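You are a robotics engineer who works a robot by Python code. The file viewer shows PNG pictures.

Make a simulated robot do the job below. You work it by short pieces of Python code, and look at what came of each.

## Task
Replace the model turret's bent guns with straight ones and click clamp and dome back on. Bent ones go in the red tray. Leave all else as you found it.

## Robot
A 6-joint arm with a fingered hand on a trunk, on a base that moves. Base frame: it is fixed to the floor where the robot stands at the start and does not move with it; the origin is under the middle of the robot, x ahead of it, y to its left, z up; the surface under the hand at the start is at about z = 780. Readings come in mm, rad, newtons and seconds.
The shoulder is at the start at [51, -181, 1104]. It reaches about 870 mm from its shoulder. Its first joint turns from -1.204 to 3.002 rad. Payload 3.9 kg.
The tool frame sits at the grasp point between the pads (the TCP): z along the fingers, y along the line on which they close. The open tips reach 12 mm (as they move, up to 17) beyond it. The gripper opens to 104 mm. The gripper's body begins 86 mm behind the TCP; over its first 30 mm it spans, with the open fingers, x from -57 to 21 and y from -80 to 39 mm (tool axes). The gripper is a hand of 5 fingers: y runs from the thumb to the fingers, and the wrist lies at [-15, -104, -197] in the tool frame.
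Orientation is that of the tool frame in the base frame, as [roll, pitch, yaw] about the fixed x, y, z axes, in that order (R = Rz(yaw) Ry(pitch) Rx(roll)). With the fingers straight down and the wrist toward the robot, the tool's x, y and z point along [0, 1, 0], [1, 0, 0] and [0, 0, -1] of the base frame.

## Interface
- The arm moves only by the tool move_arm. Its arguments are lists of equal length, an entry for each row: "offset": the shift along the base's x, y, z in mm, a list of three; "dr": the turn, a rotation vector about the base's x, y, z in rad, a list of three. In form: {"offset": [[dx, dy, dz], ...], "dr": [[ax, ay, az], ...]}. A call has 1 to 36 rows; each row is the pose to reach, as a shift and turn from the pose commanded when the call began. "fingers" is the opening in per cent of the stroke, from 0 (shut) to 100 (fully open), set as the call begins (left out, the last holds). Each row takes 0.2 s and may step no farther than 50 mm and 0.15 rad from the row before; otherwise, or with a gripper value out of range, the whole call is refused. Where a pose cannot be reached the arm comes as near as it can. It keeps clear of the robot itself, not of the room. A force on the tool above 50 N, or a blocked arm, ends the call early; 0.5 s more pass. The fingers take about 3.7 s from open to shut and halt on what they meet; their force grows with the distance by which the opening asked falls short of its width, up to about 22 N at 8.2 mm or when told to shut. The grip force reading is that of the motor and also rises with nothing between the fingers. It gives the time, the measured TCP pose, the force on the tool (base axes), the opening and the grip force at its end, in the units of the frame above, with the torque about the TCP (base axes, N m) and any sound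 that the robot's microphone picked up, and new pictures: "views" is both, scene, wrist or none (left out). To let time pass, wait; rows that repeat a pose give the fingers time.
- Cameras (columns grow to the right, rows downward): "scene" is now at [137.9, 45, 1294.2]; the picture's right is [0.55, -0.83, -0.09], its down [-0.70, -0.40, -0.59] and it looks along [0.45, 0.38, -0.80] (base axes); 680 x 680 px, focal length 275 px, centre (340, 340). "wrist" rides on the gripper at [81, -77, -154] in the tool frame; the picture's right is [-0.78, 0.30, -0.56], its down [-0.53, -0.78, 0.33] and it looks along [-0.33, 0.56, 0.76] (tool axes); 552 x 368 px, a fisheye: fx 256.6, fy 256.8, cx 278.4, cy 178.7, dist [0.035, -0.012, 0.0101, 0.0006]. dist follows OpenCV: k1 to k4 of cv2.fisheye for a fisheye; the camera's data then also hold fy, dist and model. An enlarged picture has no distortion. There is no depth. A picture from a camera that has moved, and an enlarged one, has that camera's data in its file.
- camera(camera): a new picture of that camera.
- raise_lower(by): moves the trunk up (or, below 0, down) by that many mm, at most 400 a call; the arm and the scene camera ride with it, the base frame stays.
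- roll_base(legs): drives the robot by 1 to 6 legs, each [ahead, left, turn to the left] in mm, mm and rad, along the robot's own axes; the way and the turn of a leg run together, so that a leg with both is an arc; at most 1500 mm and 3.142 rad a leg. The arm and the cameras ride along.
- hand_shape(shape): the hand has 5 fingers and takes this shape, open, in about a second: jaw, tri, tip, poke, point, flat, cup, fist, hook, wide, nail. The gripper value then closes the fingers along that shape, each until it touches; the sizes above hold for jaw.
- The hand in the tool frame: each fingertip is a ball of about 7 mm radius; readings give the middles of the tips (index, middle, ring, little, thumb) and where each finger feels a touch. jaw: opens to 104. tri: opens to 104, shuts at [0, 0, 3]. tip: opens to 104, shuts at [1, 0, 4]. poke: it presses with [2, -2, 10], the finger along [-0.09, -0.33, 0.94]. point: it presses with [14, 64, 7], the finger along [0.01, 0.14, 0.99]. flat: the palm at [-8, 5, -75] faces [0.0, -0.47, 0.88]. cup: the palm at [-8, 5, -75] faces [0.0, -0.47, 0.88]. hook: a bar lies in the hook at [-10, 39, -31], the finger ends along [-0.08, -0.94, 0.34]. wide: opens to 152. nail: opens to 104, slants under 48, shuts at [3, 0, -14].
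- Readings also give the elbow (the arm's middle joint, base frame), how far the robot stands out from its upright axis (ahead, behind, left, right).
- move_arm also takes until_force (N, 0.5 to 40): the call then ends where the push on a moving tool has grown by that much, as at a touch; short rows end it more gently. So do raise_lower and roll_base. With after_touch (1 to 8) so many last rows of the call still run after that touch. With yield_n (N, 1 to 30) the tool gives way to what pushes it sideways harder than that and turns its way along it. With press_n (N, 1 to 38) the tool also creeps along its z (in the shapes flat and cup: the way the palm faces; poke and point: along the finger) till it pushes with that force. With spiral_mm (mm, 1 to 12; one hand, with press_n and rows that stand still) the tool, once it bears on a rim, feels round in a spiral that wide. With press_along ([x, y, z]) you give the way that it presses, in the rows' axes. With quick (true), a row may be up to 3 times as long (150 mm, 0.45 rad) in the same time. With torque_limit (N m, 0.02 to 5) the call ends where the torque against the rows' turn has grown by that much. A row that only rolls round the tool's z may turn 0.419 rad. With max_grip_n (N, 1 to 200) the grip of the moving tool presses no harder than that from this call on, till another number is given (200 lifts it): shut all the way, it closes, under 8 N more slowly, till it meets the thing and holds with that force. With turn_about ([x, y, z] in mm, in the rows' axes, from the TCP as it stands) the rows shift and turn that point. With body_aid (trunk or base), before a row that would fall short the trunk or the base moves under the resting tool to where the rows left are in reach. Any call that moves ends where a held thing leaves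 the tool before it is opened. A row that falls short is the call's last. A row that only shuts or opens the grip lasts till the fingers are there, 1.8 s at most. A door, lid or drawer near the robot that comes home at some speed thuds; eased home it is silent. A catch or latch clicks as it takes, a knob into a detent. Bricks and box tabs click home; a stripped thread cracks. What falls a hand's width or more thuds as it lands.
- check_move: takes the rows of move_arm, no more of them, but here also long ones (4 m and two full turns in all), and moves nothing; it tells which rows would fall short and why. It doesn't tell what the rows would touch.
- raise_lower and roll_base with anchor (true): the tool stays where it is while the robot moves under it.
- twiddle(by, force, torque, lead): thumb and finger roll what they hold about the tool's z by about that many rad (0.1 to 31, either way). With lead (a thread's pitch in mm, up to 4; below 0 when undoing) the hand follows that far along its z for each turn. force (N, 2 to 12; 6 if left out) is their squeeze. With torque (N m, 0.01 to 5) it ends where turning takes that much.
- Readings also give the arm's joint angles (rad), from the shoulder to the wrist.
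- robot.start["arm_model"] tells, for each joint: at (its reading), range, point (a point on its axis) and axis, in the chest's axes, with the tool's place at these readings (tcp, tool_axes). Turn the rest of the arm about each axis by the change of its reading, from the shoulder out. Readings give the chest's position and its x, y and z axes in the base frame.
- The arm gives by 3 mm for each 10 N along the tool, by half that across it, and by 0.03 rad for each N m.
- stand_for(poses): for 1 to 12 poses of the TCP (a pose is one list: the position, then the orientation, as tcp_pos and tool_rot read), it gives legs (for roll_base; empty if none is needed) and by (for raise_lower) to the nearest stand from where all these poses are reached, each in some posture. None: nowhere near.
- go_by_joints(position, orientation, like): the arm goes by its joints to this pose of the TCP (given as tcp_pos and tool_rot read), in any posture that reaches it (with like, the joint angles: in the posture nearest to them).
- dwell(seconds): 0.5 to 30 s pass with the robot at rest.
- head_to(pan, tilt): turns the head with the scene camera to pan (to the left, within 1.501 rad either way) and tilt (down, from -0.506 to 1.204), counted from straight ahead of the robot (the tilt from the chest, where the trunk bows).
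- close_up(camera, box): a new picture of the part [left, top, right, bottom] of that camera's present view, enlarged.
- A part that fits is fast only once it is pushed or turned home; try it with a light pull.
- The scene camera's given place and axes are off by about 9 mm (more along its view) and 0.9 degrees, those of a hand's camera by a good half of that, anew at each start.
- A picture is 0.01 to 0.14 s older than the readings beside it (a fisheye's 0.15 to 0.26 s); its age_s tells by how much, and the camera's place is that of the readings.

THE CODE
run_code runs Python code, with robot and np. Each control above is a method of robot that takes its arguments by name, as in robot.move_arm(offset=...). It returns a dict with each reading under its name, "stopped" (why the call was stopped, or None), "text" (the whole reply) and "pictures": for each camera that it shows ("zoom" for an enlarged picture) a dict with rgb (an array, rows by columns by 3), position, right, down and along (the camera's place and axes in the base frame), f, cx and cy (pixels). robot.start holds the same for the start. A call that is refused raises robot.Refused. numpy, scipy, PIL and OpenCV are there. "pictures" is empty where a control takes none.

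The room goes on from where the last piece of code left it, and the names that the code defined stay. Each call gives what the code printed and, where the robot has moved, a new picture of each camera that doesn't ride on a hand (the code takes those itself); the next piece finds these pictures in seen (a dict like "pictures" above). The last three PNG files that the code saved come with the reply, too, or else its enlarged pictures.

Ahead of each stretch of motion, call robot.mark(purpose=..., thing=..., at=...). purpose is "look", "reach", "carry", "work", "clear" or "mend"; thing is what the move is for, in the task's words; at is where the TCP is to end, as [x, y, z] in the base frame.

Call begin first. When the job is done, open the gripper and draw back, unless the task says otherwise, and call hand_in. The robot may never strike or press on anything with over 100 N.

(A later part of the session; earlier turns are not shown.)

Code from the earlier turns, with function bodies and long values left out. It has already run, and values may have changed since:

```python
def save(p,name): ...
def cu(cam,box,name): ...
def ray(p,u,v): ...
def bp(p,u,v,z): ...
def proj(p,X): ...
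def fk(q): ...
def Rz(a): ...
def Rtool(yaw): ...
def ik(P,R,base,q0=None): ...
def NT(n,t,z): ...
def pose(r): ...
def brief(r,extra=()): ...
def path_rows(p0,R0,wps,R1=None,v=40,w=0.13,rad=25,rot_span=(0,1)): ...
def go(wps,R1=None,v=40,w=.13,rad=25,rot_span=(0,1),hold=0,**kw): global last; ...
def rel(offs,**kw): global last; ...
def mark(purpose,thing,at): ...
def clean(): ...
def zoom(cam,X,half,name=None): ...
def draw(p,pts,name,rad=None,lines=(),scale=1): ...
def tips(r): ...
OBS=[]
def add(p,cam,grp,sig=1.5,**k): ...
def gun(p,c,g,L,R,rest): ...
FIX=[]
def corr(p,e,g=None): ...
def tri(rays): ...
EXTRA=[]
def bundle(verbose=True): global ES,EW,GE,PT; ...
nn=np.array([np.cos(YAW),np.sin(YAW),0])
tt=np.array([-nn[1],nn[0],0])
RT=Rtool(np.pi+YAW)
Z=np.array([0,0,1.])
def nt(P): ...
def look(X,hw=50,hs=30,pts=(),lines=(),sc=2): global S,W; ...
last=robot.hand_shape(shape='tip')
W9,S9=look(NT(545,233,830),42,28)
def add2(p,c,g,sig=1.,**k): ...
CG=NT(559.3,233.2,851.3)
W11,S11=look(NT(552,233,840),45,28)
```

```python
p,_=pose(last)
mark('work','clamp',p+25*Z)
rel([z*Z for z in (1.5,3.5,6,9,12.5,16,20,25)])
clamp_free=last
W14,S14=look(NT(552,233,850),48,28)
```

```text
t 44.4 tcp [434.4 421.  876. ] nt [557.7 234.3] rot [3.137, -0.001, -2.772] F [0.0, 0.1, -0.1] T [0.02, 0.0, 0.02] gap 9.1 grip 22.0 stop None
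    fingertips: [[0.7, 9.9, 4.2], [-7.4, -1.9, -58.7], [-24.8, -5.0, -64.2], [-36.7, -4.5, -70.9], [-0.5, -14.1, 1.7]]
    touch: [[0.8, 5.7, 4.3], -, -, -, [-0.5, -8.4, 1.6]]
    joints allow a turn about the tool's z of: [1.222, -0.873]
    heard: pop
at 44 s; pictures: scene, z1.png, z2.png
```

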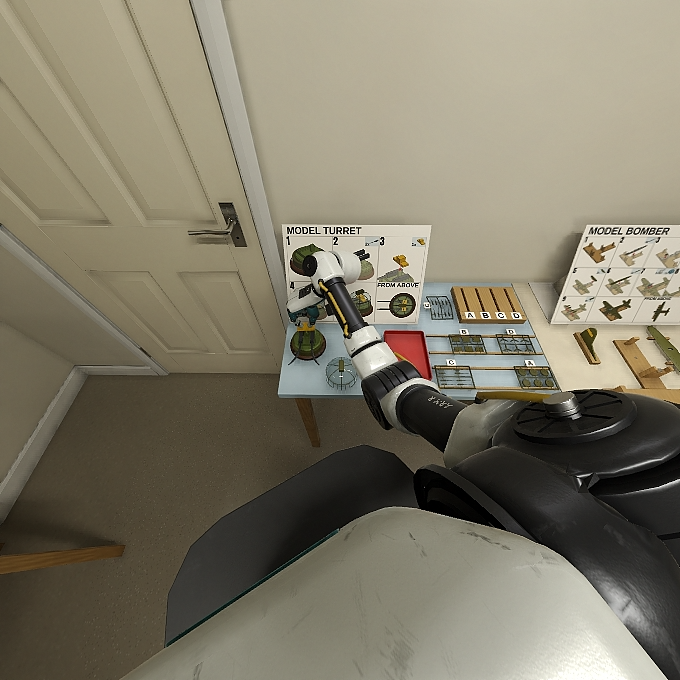

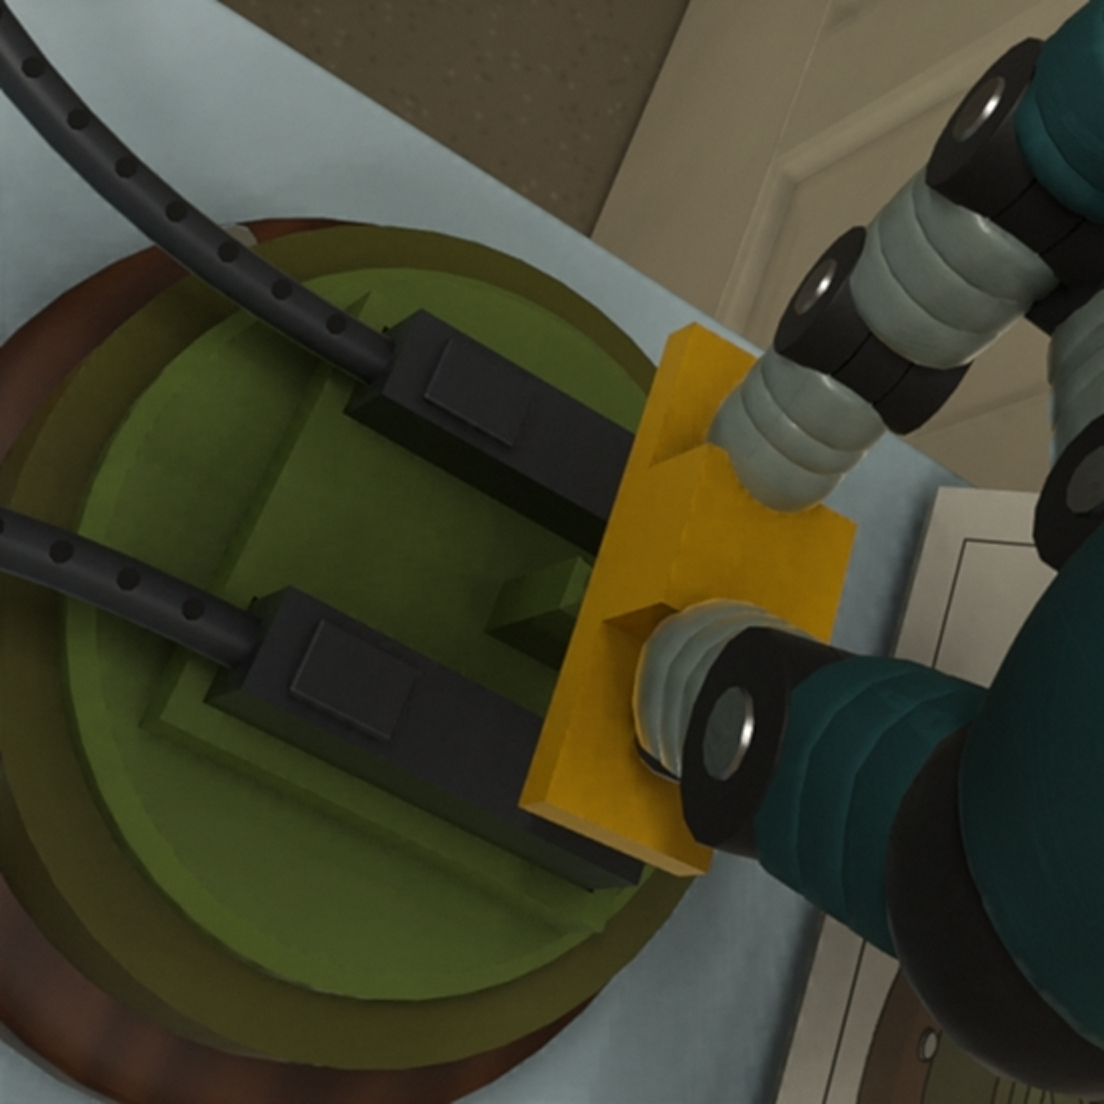

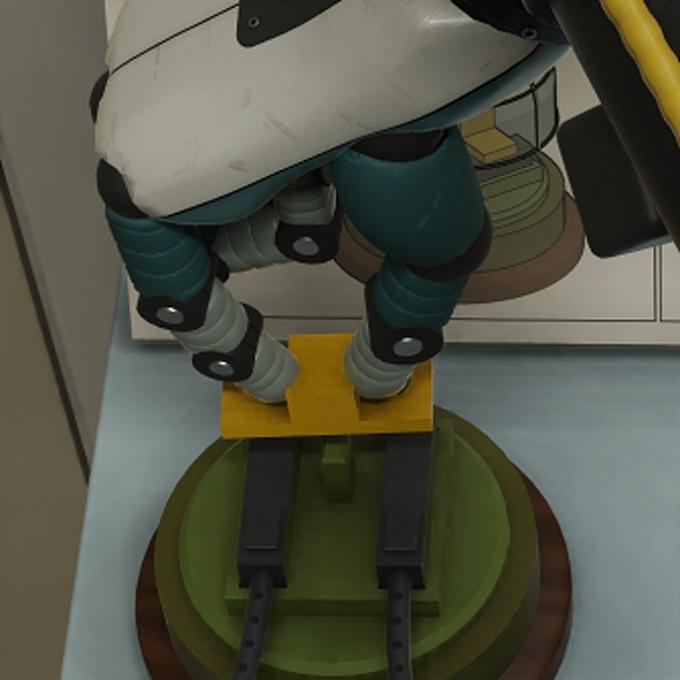

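```python
add2(W14,'w',14,aFL=(422,310),aFR=(382,394),bFL=(290,586),bFR=(241,693),kFR=(159,724),kFL=(369,291))
CP=NT(556,130,798)
mark('carry','clamp',CP)
go([NT(556,130,876),CP+7*Z],None,v=30,rad=40)
rel([-z*Z for z in (2.5,5,7,8.5,10,11.5,13)],until_force=2)
clamp_park=last
W15,S15=look(CP-10*Z,48,28)
ST15=zoom('scene',NT(540,233,825),28,'z3.png')
```

```text
t 46.4 tcp [470.8 321.9 805.2] nt [555.6 128.8] rot [3.137, -0.003, -2.772] F [-0.4, 0.0, 0.0] T [0.01, -0.01, -0.01] gap 9.1 grip 21.6 stop None
    fingertips: [[0.7, 9.9, 4.2], [-7.4, -1.9, -58.7], [-24.8, -5.0, -64.2], [-36.7, -4.5, -70.9], [-0.4, -13.6, 3.4]]
    touch: [[1.1, 6.3, 4.1], -, -, -, [0.6, -10.2, 2.8]]
    joints allow a turn about the tool's z of: [3.491, -0.698]
t 48.3 tcp [471.1 322.4 798.3] nt [556.1 129.1] rot [3.137, -0.003, -2.772] F [0.2, -0.7, 0.9] T [-0.04, -0.04, 0.01] gap 9.1 grip 21.6 stop stopped in row 7: the force on the tool changed by as much as was asked; the commanded pose now lies on the row's line, as far along as the tool got
    fingertips: [[0.7, 9.9, 4.2], [-7.4, -1.9, -58.7], [-24.8, -5.0, -64.2], [-36.7, -4.5, -70.9], [-0.4, -13.6, 3.4]]
    touch: [[0.7, 6.1, 4.0], -, -, -, [-0.3, -10.0, 3.3]]
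    joints allow a turn about the tool's z of: [3.316, -0.698]
    stopped in row 7: the force on the tool changed by as much as was asked; the commanded pose now lies on the row's line, as far along as the tool got
at 48 s; pictures: scene, z1.png, z2.png, z3.png
```

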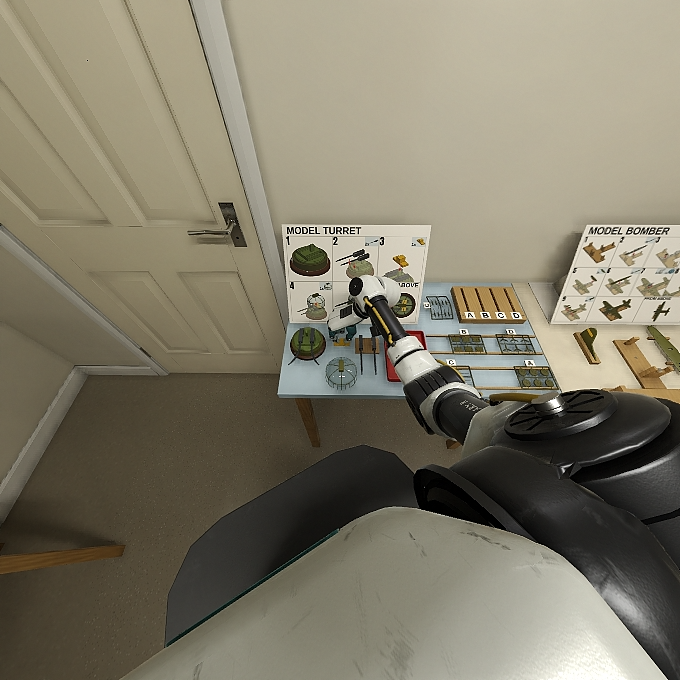

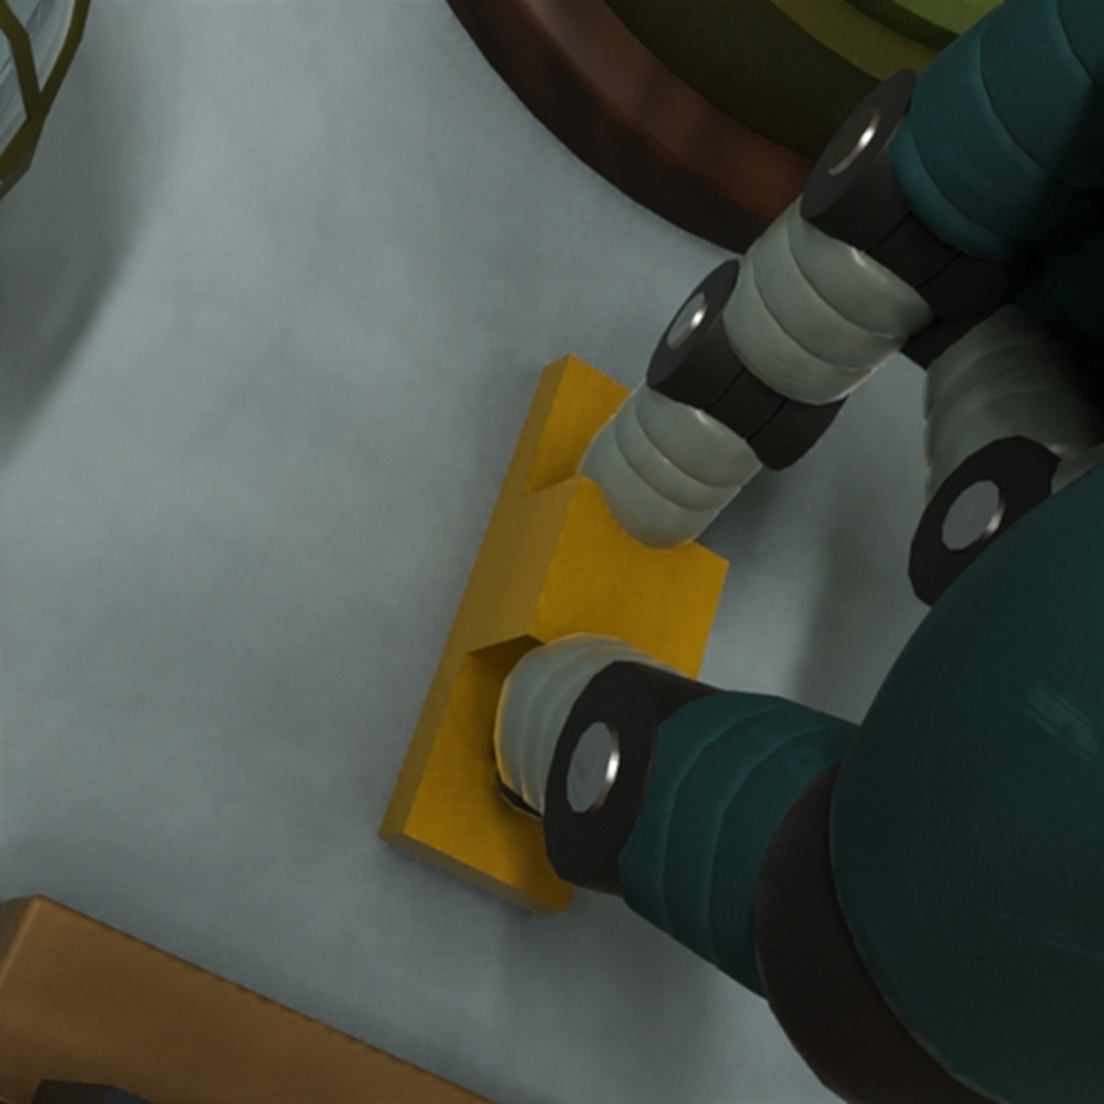

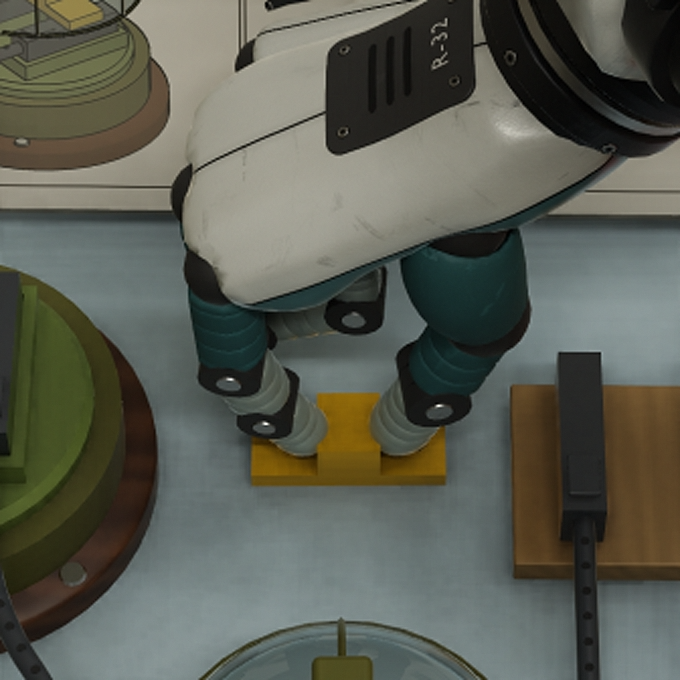

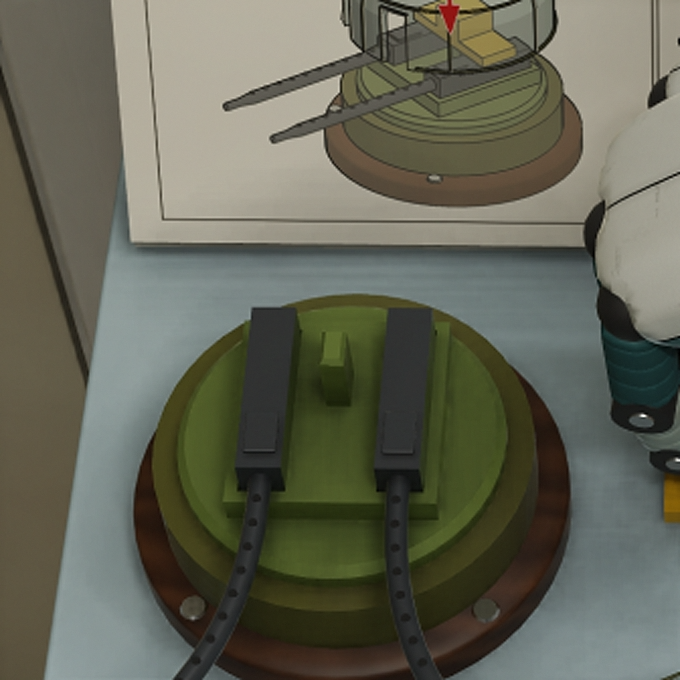

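```python
EXTRA.append(lambda P:[(P['wFL'][2]-840)/.5,(np.mean([P['c'+k] for k in ('FL','FR','BL','BR')],0)@tt-231.5)/.4,(P['hd']@tt-231.9)/.6])
add(ST15,'s',15,aBL=(251,307),aBR=(297,308),aFR=(282,468),aFL=(235,467),bBL=(388,308),bBR=(432,309),bFR=(421,469),bFL=(375,468))
EXTRA.append(lambda P:[])
bundle(False)
for n in PT: print(n,nt(PT[n]))
clean()
ga=nt((PT['aFL']+PT['aFR'])/2); gb=nt((PT['bFL']+PT['bFR'])/2); print(ga,gb)
p,_=pose(last)
mark('clear','clamp',p+60*Z)
rel([0*Z],fingers=24)
clamp_rel=last
Wcp=zoom('wrist',CP-10*Z,48); Scp=zoom('scene',CP-10*Z,28)
AG=NT(ga[0]+12.5,ga[1]+1,836.5)
mark('reach','bent gun',AG)
go([p+75*Z,AG+37*Z,AG+14*Z],RT,v=30,rad=30)
W16,S16=look(NT(548,240,835),45,28)
```

```text
rms 0.5644962211123072 
ES [-1.555 -9.429 15.598  0.02   0.004  0.005 -0.003] [1.715 1.675 2.864 0.002 0.002 0.002 0.003] 
EW [-2.179 -1.516 17.87  -0.     0.002  0.008 -0.006] [0.642 0.587 1.291 0.003 0.003 0.003 0.005]
LBL [573.138  73.017 805.208]
LBR [573.58   62.048 805.198]
LFL [524.914  73.199 805.214]
LFR [525.224  62.344 805.183]
Ltip [439.103  68.107 799.661]
RBL [573.072  32.833 805.23 ]
RBR [573.459  21.881 805.231]
RFL [524.969  33.142 805.216]
RFR [525.269  22.215 805.184]
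Rtip [439.145  27.891 799.834]
aBL [576.252 254.508 835.233]
aFL [528.204 254.52  835.268]
aFR [528.08  243.462 835.282]
bBL [576.014 220.53  835.261]
bBR [575.873 209.34  835.263]
bFL [528.112 220.74  835.302]
bFR [528.027 209.51  835.273]
cBL [567.125 240.197 851.642]
cBR [567.114 224.09  851.642]
cFL [549.301 240.199 851.645]
cFR [549.124 224.039 851.671]
hd [549.753 232.071 876.485]
kFL [524.337 258.009 825.521]
kFR [524.579 205.961 824.666]
restBL [574.292  84.39  788.489]
restBR [574.564  10.435 788.497]
restFL [519.577  84.483 788.492]
restFR [519.693  10.722 788.458]
scL [513.123 268.873 793.703]
scR [513.035 195.47  793.709]
tipL [450.203 275.705 835.42 ]
tipR [449.387 189.539 835.704]
wBL [567.312 257.409 840.294]
wBR [567.129 207.037 840.294]
wFL [549.487 257.465 840.284]
wFR [548.973 206.741 840.312]
[528.142 248.991 835.275] [528.07  215.125 835.288]
t 49.6 tcp [471.1 322.4 798.2] nt [556.1 129.1] rot [3.137, -0.003, -2.772] F [-0.8, 0.1, -0.1] T [-0.02, 0.03, -0.02] gap 25.3 grip 0.0 stop None
    mean force: [0.18, -0.03, 0.26]
    fingertips: [[-0.8, 20.6, 4.7], [-8.5, -4.0, -50.4], [-25.1, -6.0, -58.4], [-36.7, -8.8, -63.6], [0.6, -21.1, 3.2]]
    joints allow a turn about the tool's z of: [3.316, -0.698]
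t 52.0 tcp [414.6 428.8 849.7] nt [542.1 248.8] rot [-3.136, 0.005, -2.77] F [0.0, 0.1, -0.1] T [0.02, 0.02, 0.03] gap 25.3 grip 0.1 stop None
    fingertips: [[-0.1, 19.0, 4.6], [-8.9, -4.1, -46.8], [-25.2, -6.5, -55.2], [-36.5, -9.3, -61.4], [0.6, -21.1, 3.2]]
    joints allow a turn about the tool's z of: [1.047, -0.873]
at 52 s; pictures: scene, z1.png, z2.png
```

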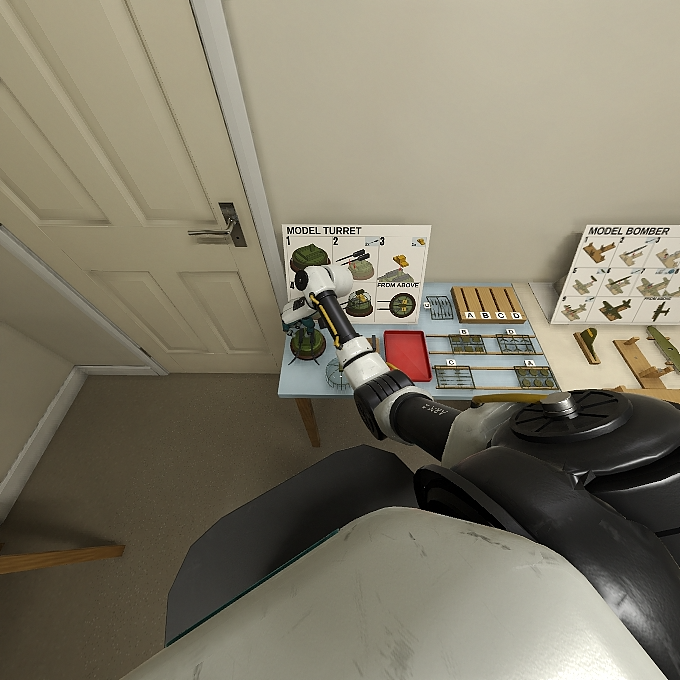

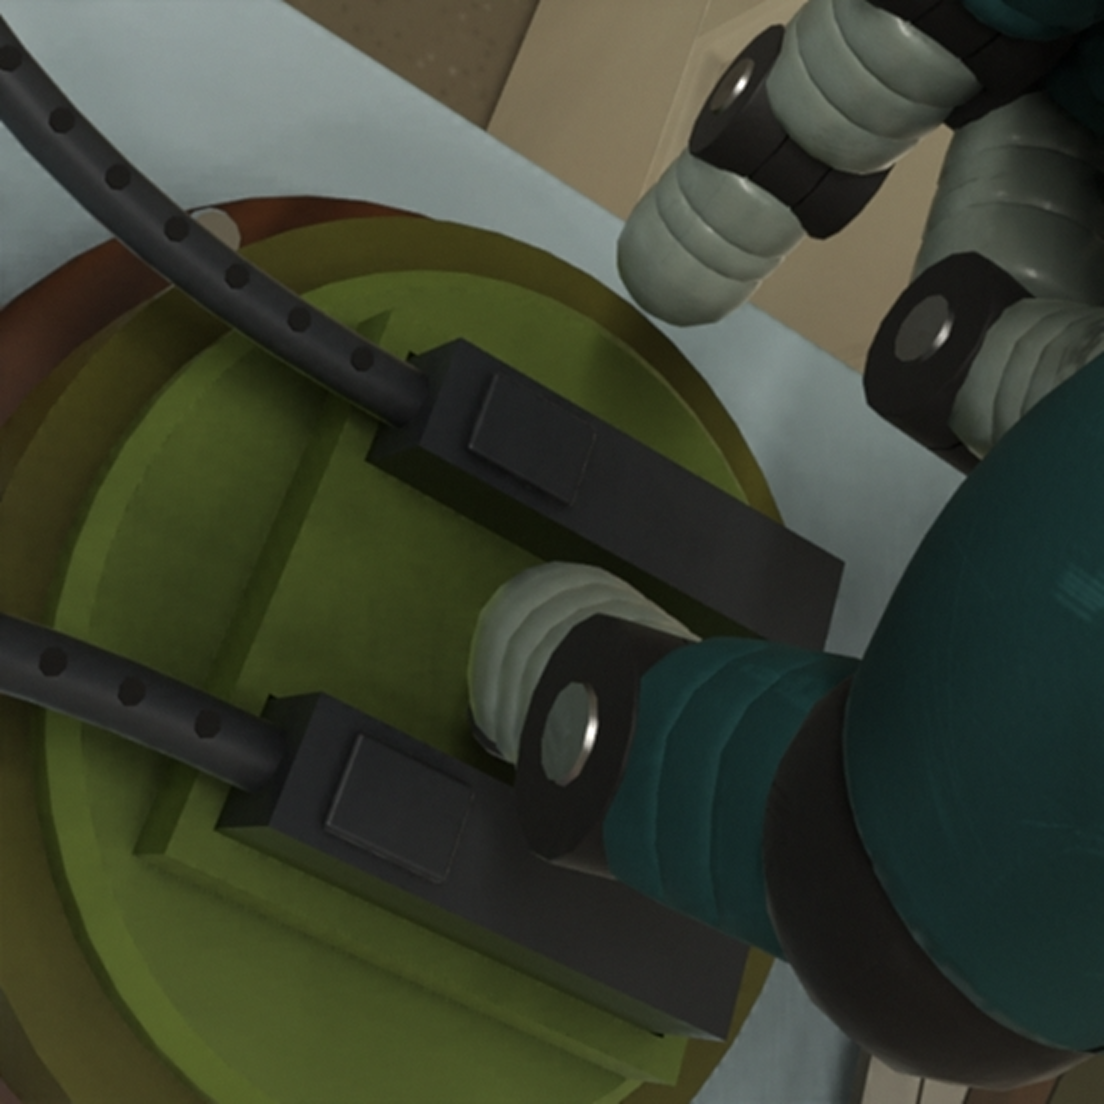

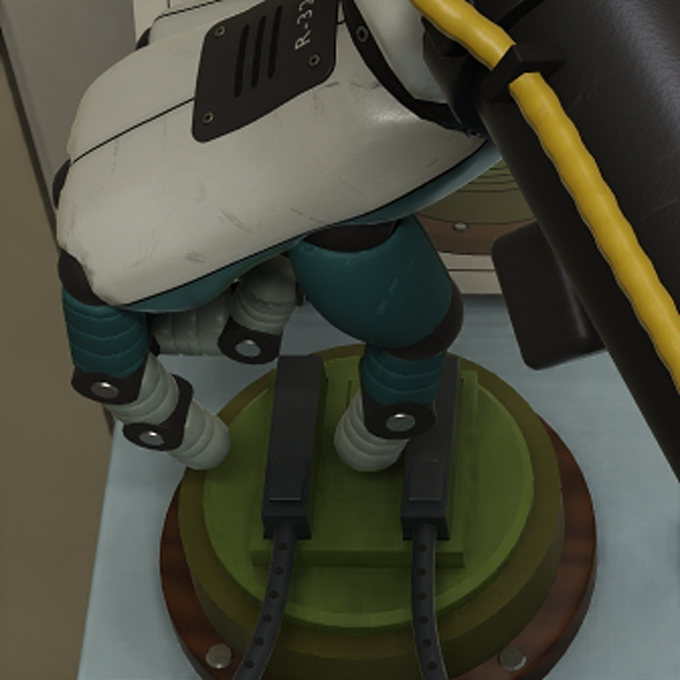

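```python
add2(W16,'w',16,aFL=(462,338),aFR=(418,446),aBL=(845,564),bFL=(323,692),bFR=(268,826),bBR=(725,1039))
s=-1.7*nn+2*tt
rel([s*.6-1*Z,s-3*Z]+[s-z*Z for z in (6,9,11.5,13.5,15,16.5)]+[s-16*Z],until_force=1.5,after_touch=1,fingers=18)
a_pre=last
rel([0*Z],fingers=0,max_grip_n=12)
a_grip=last
W17,S17=look(NT(548,245,832),45,28)
```

```text
t 54.6 tcp [410.1 431.5 837. ] nt [538.9 252.9] rot [-3.136, 0.005, -2.77] F [-0.3, -0.6, -0.4] T [0.01, -0.01, 0.02] gap 16.9 grip 0.1 stop None
    fingertips: [[1.3, 16.3, 3.2], [-8.9, -4.1, -46.8], [-25.2, -6.5, -55.2], [-36.7, -9.4, -61.1], [1.2, -17.0, 3.0]]
    joints allow a turn about the tool's z of: [0.873, -0.698]
    a touch in row 8; it went on from row 9
t 56.0 tcp [410.7 428.9 835.6] nt [538.5 250.3] rot [-3.136, 0.005, -2.77] F [-0.2, -1.6, -0.6] T [-0.02, -0.04, 0.01] gap 6.0 grip 11.8 stop None
    mean force: [0.38, -0.65, 0.25]
    fingertips: [[1.7, 10.0, 4.4], [-9.6, -2.7, -52.4], [-24.6, -6.3, -61.4], [-35.0, -8.6, -67.4], [1.4, -11.0, 3.4]]
    touch: [[1.8, 6.3, 2.9], -, -, -, [0.9, -6.4, 4.5]]
    joints allow a turn about the tool's z of: [0.873, -0.698]
at 56 s; pictures: scene, z1.png, z2.png
```

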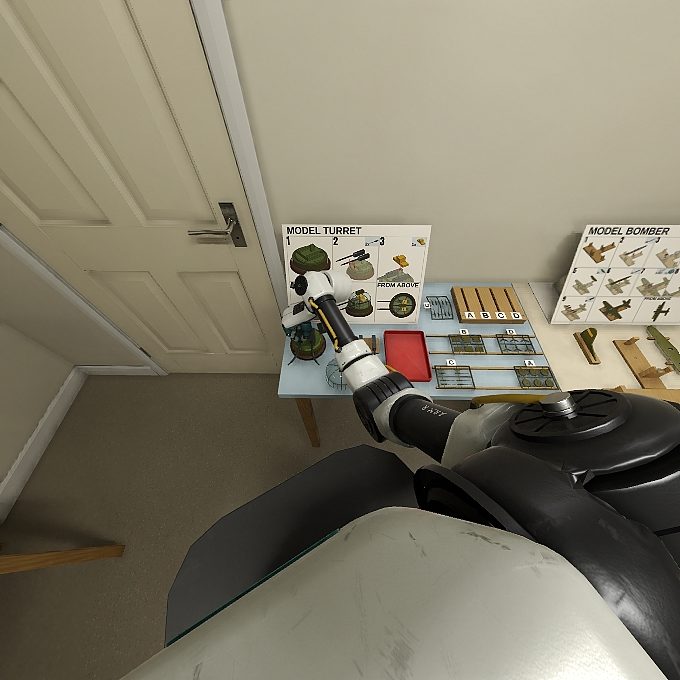

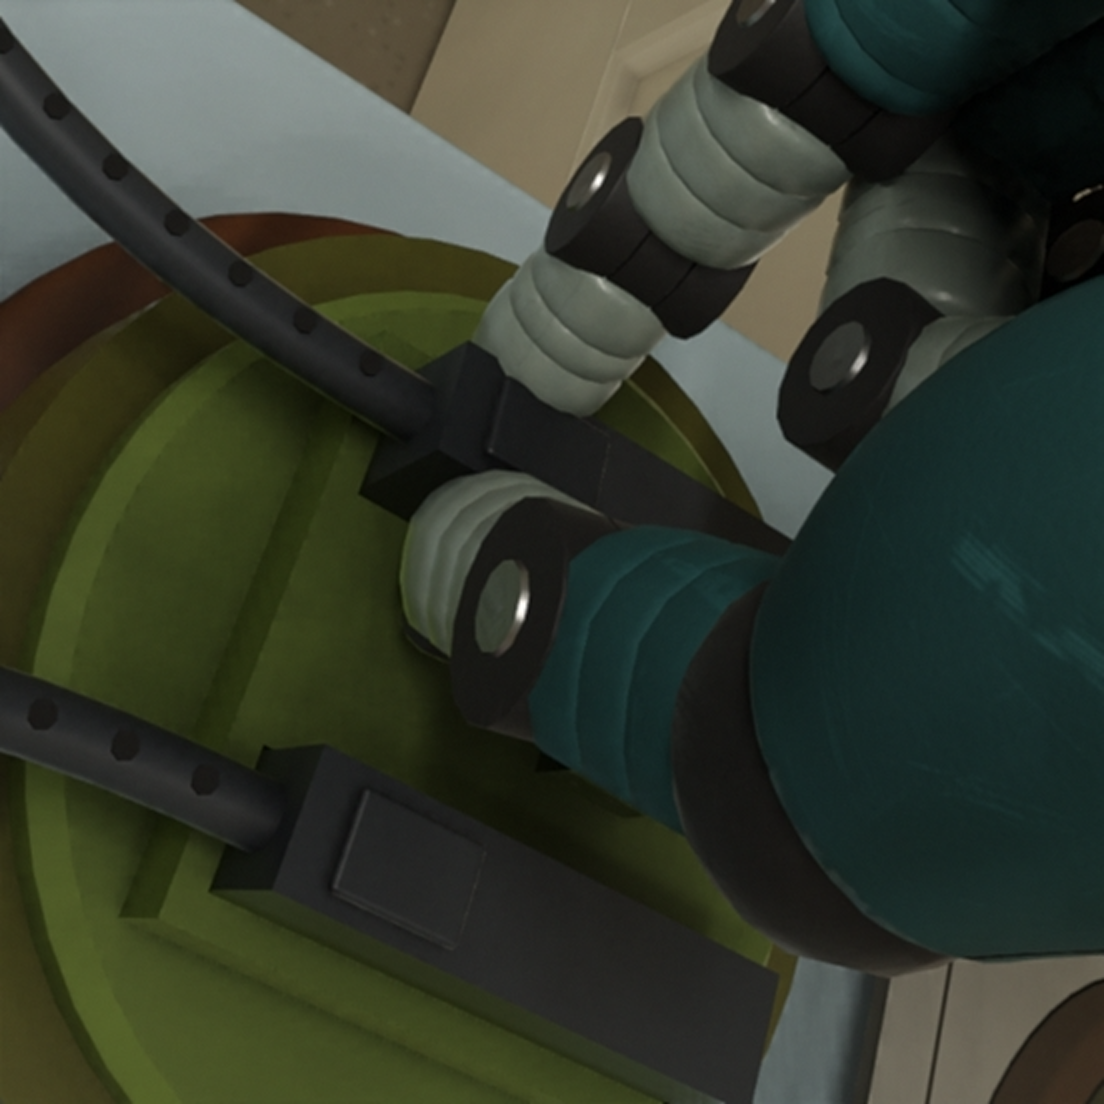

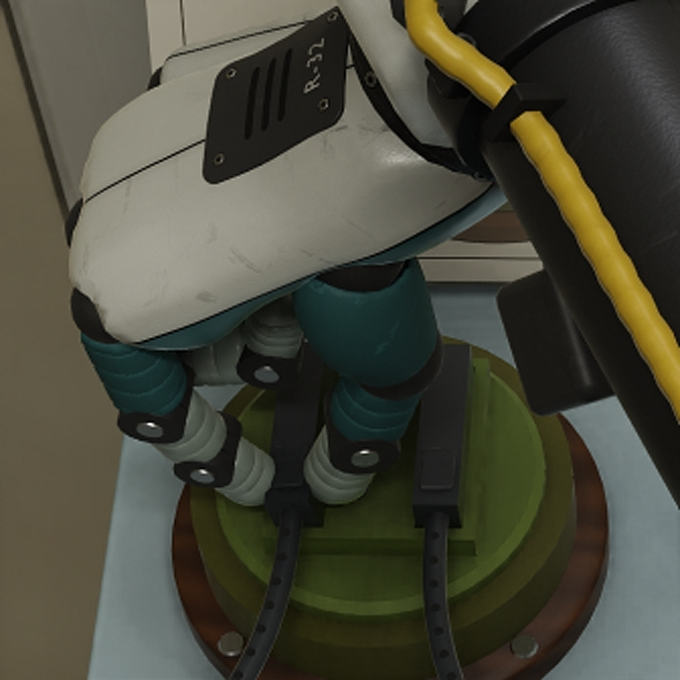

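```python
p,_=pose(last)
TA=NT(538,-46,800)
mark('carry','bent gun',TA)
rel([z*Z-.8*tt for z in (2,5,10,18,28,36)])
W18,S18=look(NT(545,245,850),60,32)
```

```text
t 57.7 tcp [412.7 430.2 871.1] nt [540.8 250.8] rot [-3.136, 0.005, -2.77] F [-0.1, -0.5, -0.6] T [0.0, -0.01, 0.0] gap 5.9 grip 11.8 stop None
    fingertips: [[1.7, 10.0, 4.4], [-8.2, -2.2, -58.1], [-25.0, -4.2, -66.3], [-36.6, -6.5, -69.8], [0.1, -11.3, 3.4]]
    touch: [[2.7, 5.1, 3.2], -, -, -, [1.3, -5.1, 3.7]]
    joints allow a turn about the tool's z of: [0.873, -1.047]
at 58 s; pictures: scene, z1.png, z2.png
```

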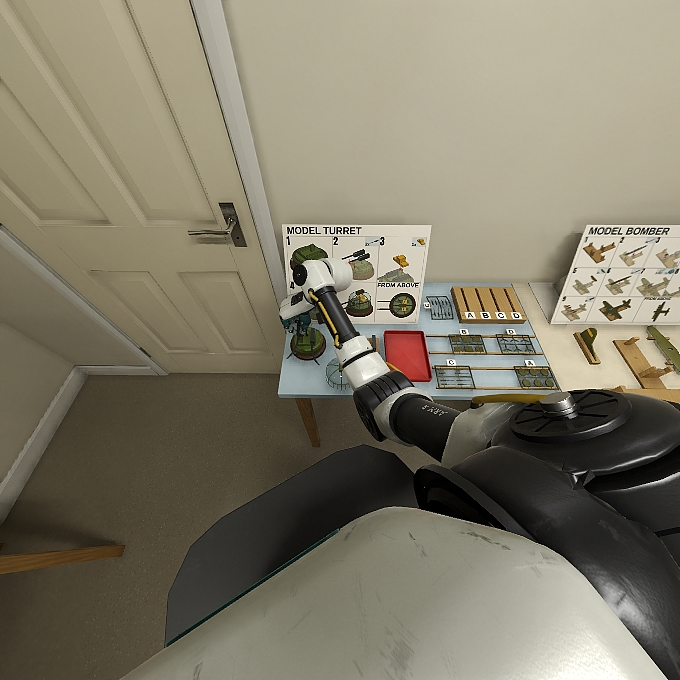

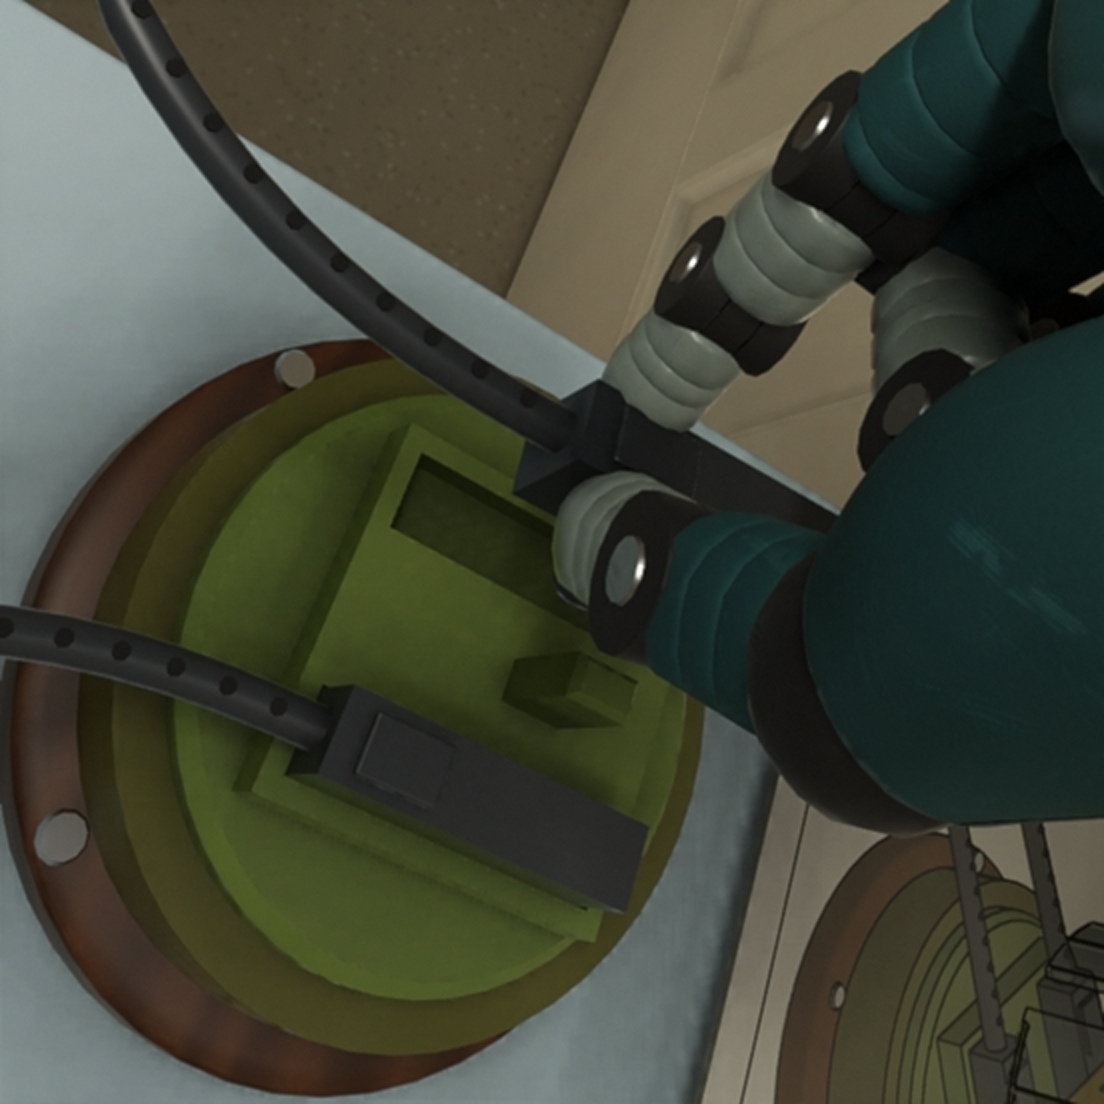

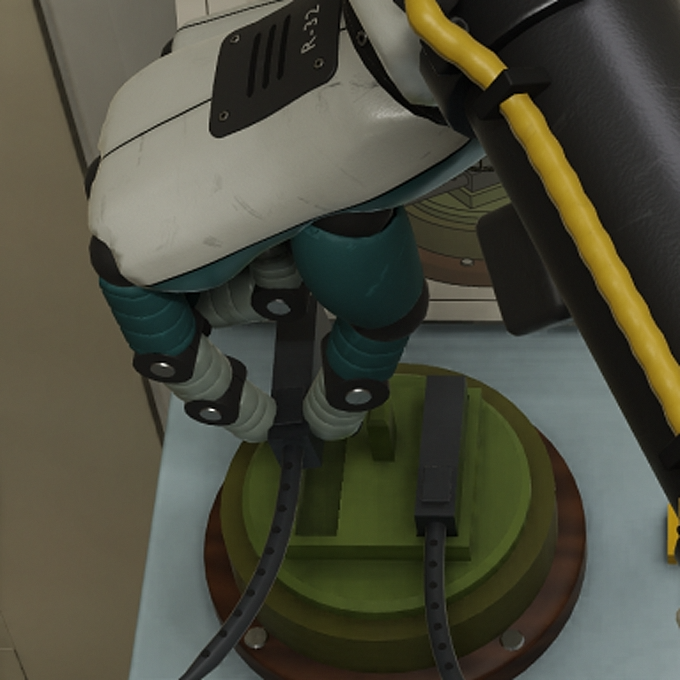

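```python
add2(W18,'w',18,scL=(295,369),scR=(61,837),bFL=(356,685),bFR=(319,774),bBR=(626,911),bBL=(648,824),saFL=(421,454),saFR=(391,526))
mark('carry','bent gun',TA)
go([NT(539,200,882),NT(538,-46,882),TA+9*Z],None,v=36,rad=50)
rel([-z*Z for z in (3,6,8,10,12,14,16)],until_force=1.5)
W19,S19=look(TA-20*nn-10*Z,80,40)
ST19=zoom('scene',NT(540,233,825),28,'z3.png')
```

```text
t 61.3 tcp [515.5 154.1 809.8] nt [536.3 -43.8] rot [-3.14, 0.005, -2.771] F [1.2, -0.1, 0.0] T [-0.02, -0.04, -0.02] gap 6.0 grip 11.7 stop None
    fingertips: [[0.7, 9.5, 4.2], [-8.2, -2.2, -58.1], [-25.0, -4.2, -66.3], [-36.6, -6.5, -69.8], [1.2, -11.3, 3.3]]
    touch: [[1.1, 5.5, 2.6], -, -, -, [1.7, -6.1, 3.8]]
    joints allow a turn about the tool's z of: [4.189, -1.571]
t 62.9 tcp [518.2 154.1 801.9] nt [538.8 -44.8] rot [-3.14, 0.005, -2.771] F [0.8, -0.3, 1.1] T [0.0, 0.02, 0.05] gap 6.0 grip 12.0 stop stopped in row 5: the force on the tool changed by as much as was asked; the commanded pose now lies on the row's line, as far along as the tool got
    fingertips: [[0.7, 9.5, 4.2], [-8.2, -2.2, -58.1], [-25.0, -4.2, -66.3], [-36.6, -6.5, -69.8], [0.4, -10.7, 2.7]]
    touch: [[0.4, 5.7, 3.2], -, -, -, [0.0, -5.7, 4.0]]
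    joints allow a turn about the tool's z of: [4.189, -1.571]
    stopped in row 5: the force on the tool changed by as much as was asked; the commanded pose now lies on the row's line, as far along as the tool got
at 63 s; pictures: scene, z1.png, z2.png, z3.png
```

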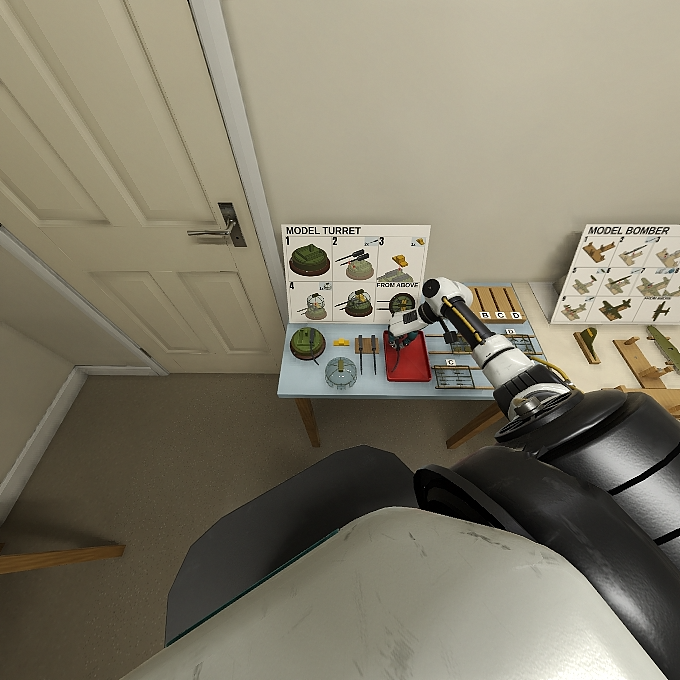

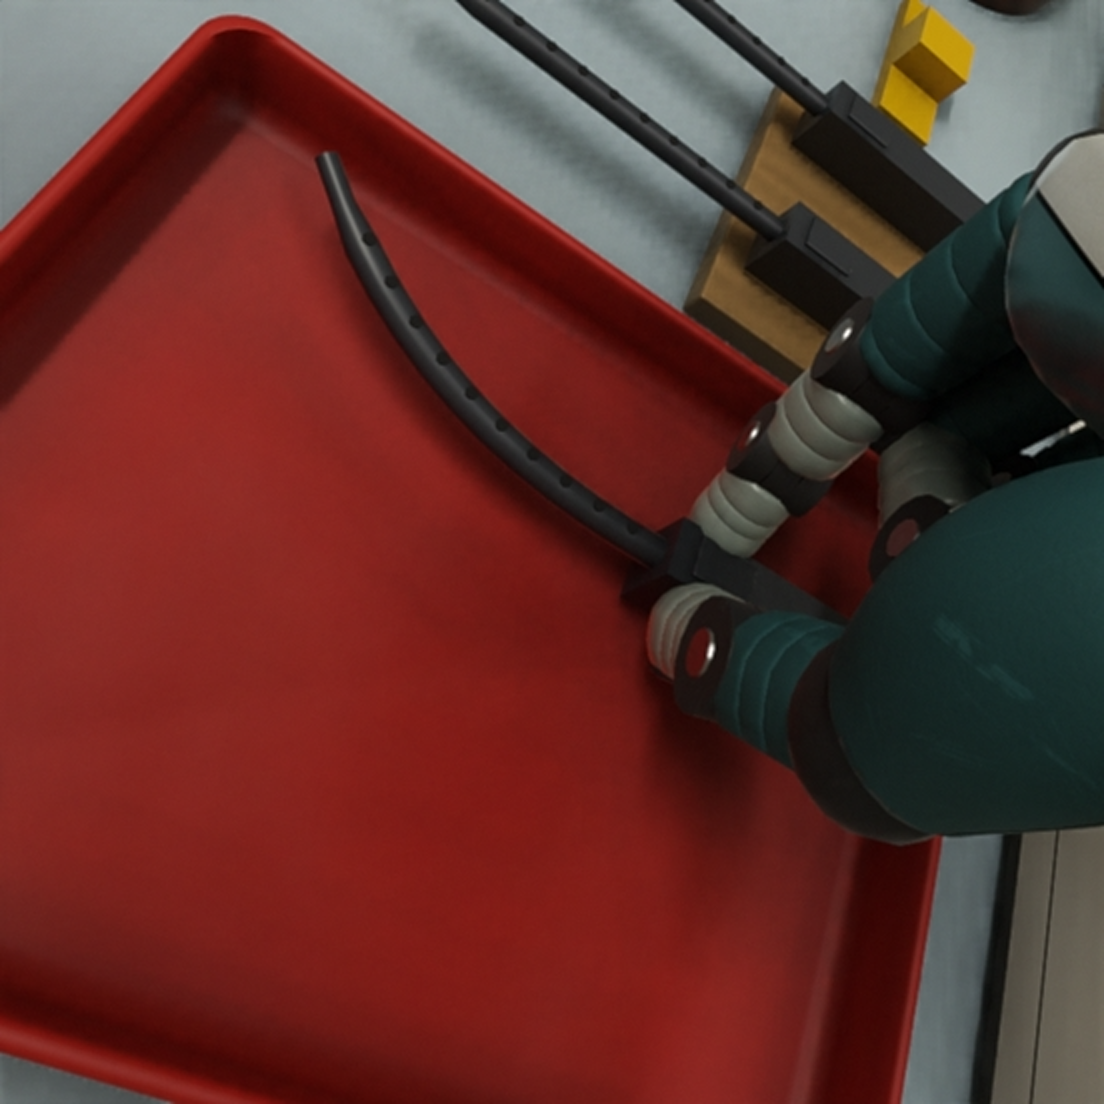

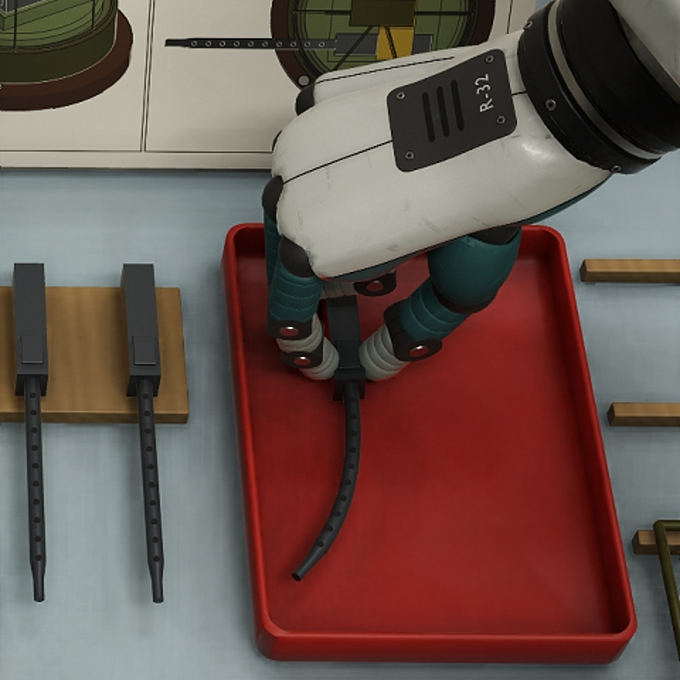

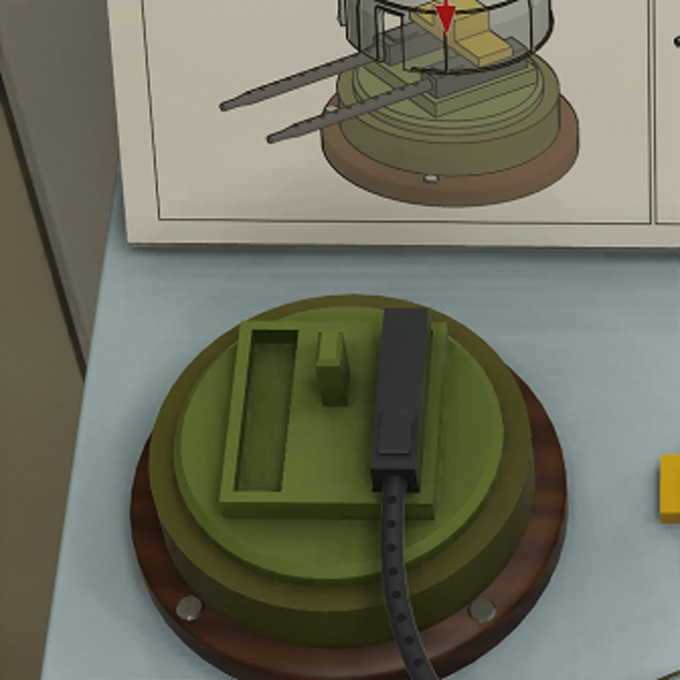

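```python
add(ST19,'s',19,saBL=(251,329),saBR=(298,330),saFR=(282,491),saFL=(234,490),bBL=(384,309),bBR=(428,309),bFR=(417,470),bFL=(371,469),scL=(189,608),scR=(482,611))
add2(W19,'w',20,LFL=(842,81),LFR=(828,107),RFL=(801,202),RFR=(784,238),restFR=(700,297))
clean()
p,_=pose(last)
mark('clear','bent gun',p+60*Z)
rel([0*Z],fingers=20)
BG=NT(540.5,215.8,836.2)
mark('reach','bent gun',BG)
go([p+75*Z,BG+40*Z,BG+13*Z],RT,v=40,rad=35)
W21,S21=look(NT(548,228,835),48,28)
```

```text
t 64.2 tcp [518.1 153.7 801.6] nt [538.5 -45.1] rot [-3.14, 0.005, -2.771] F [1.0, -0.4, 0.9] T [-0.02, 0.03, 0.03] gap 20.1 grip 0.0 stop None
    mean force: [-0.31, 0.17, 0.31]
    fingertips: [[-0.1, 17.6, 3.9], [-8.1, -4.2, -49.1], [-25.4, -6.6, -57.3], [-37.2, -8.2, -63.5], [0.1, -18.4, 3.1]]
    joints allow a turn about the tool's z of: [4.189, -1.571]
t 66.8 tcp [423.2 396.5 847.7] nt [538.4 215.6] rot [-3.14, -0.002, -2.771] F [-0.9, 0.8, 1.1] T [0.01, 0.02, 0.0] gap 20.1 grip 0.2 stop None
    fingertips: [[-0.5, 16.7, 4.7], [-8.1, -3.3, -48.2], [-25.5, -7.2, -55.3], [-37.2, -7.5, -62.4], [0.1, -18.4, 3.1]]
    joints allow a turn about the tool's z of: [1.222, -1.047]
at 67 s; pictures: scene, z1.png, z2.png
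```

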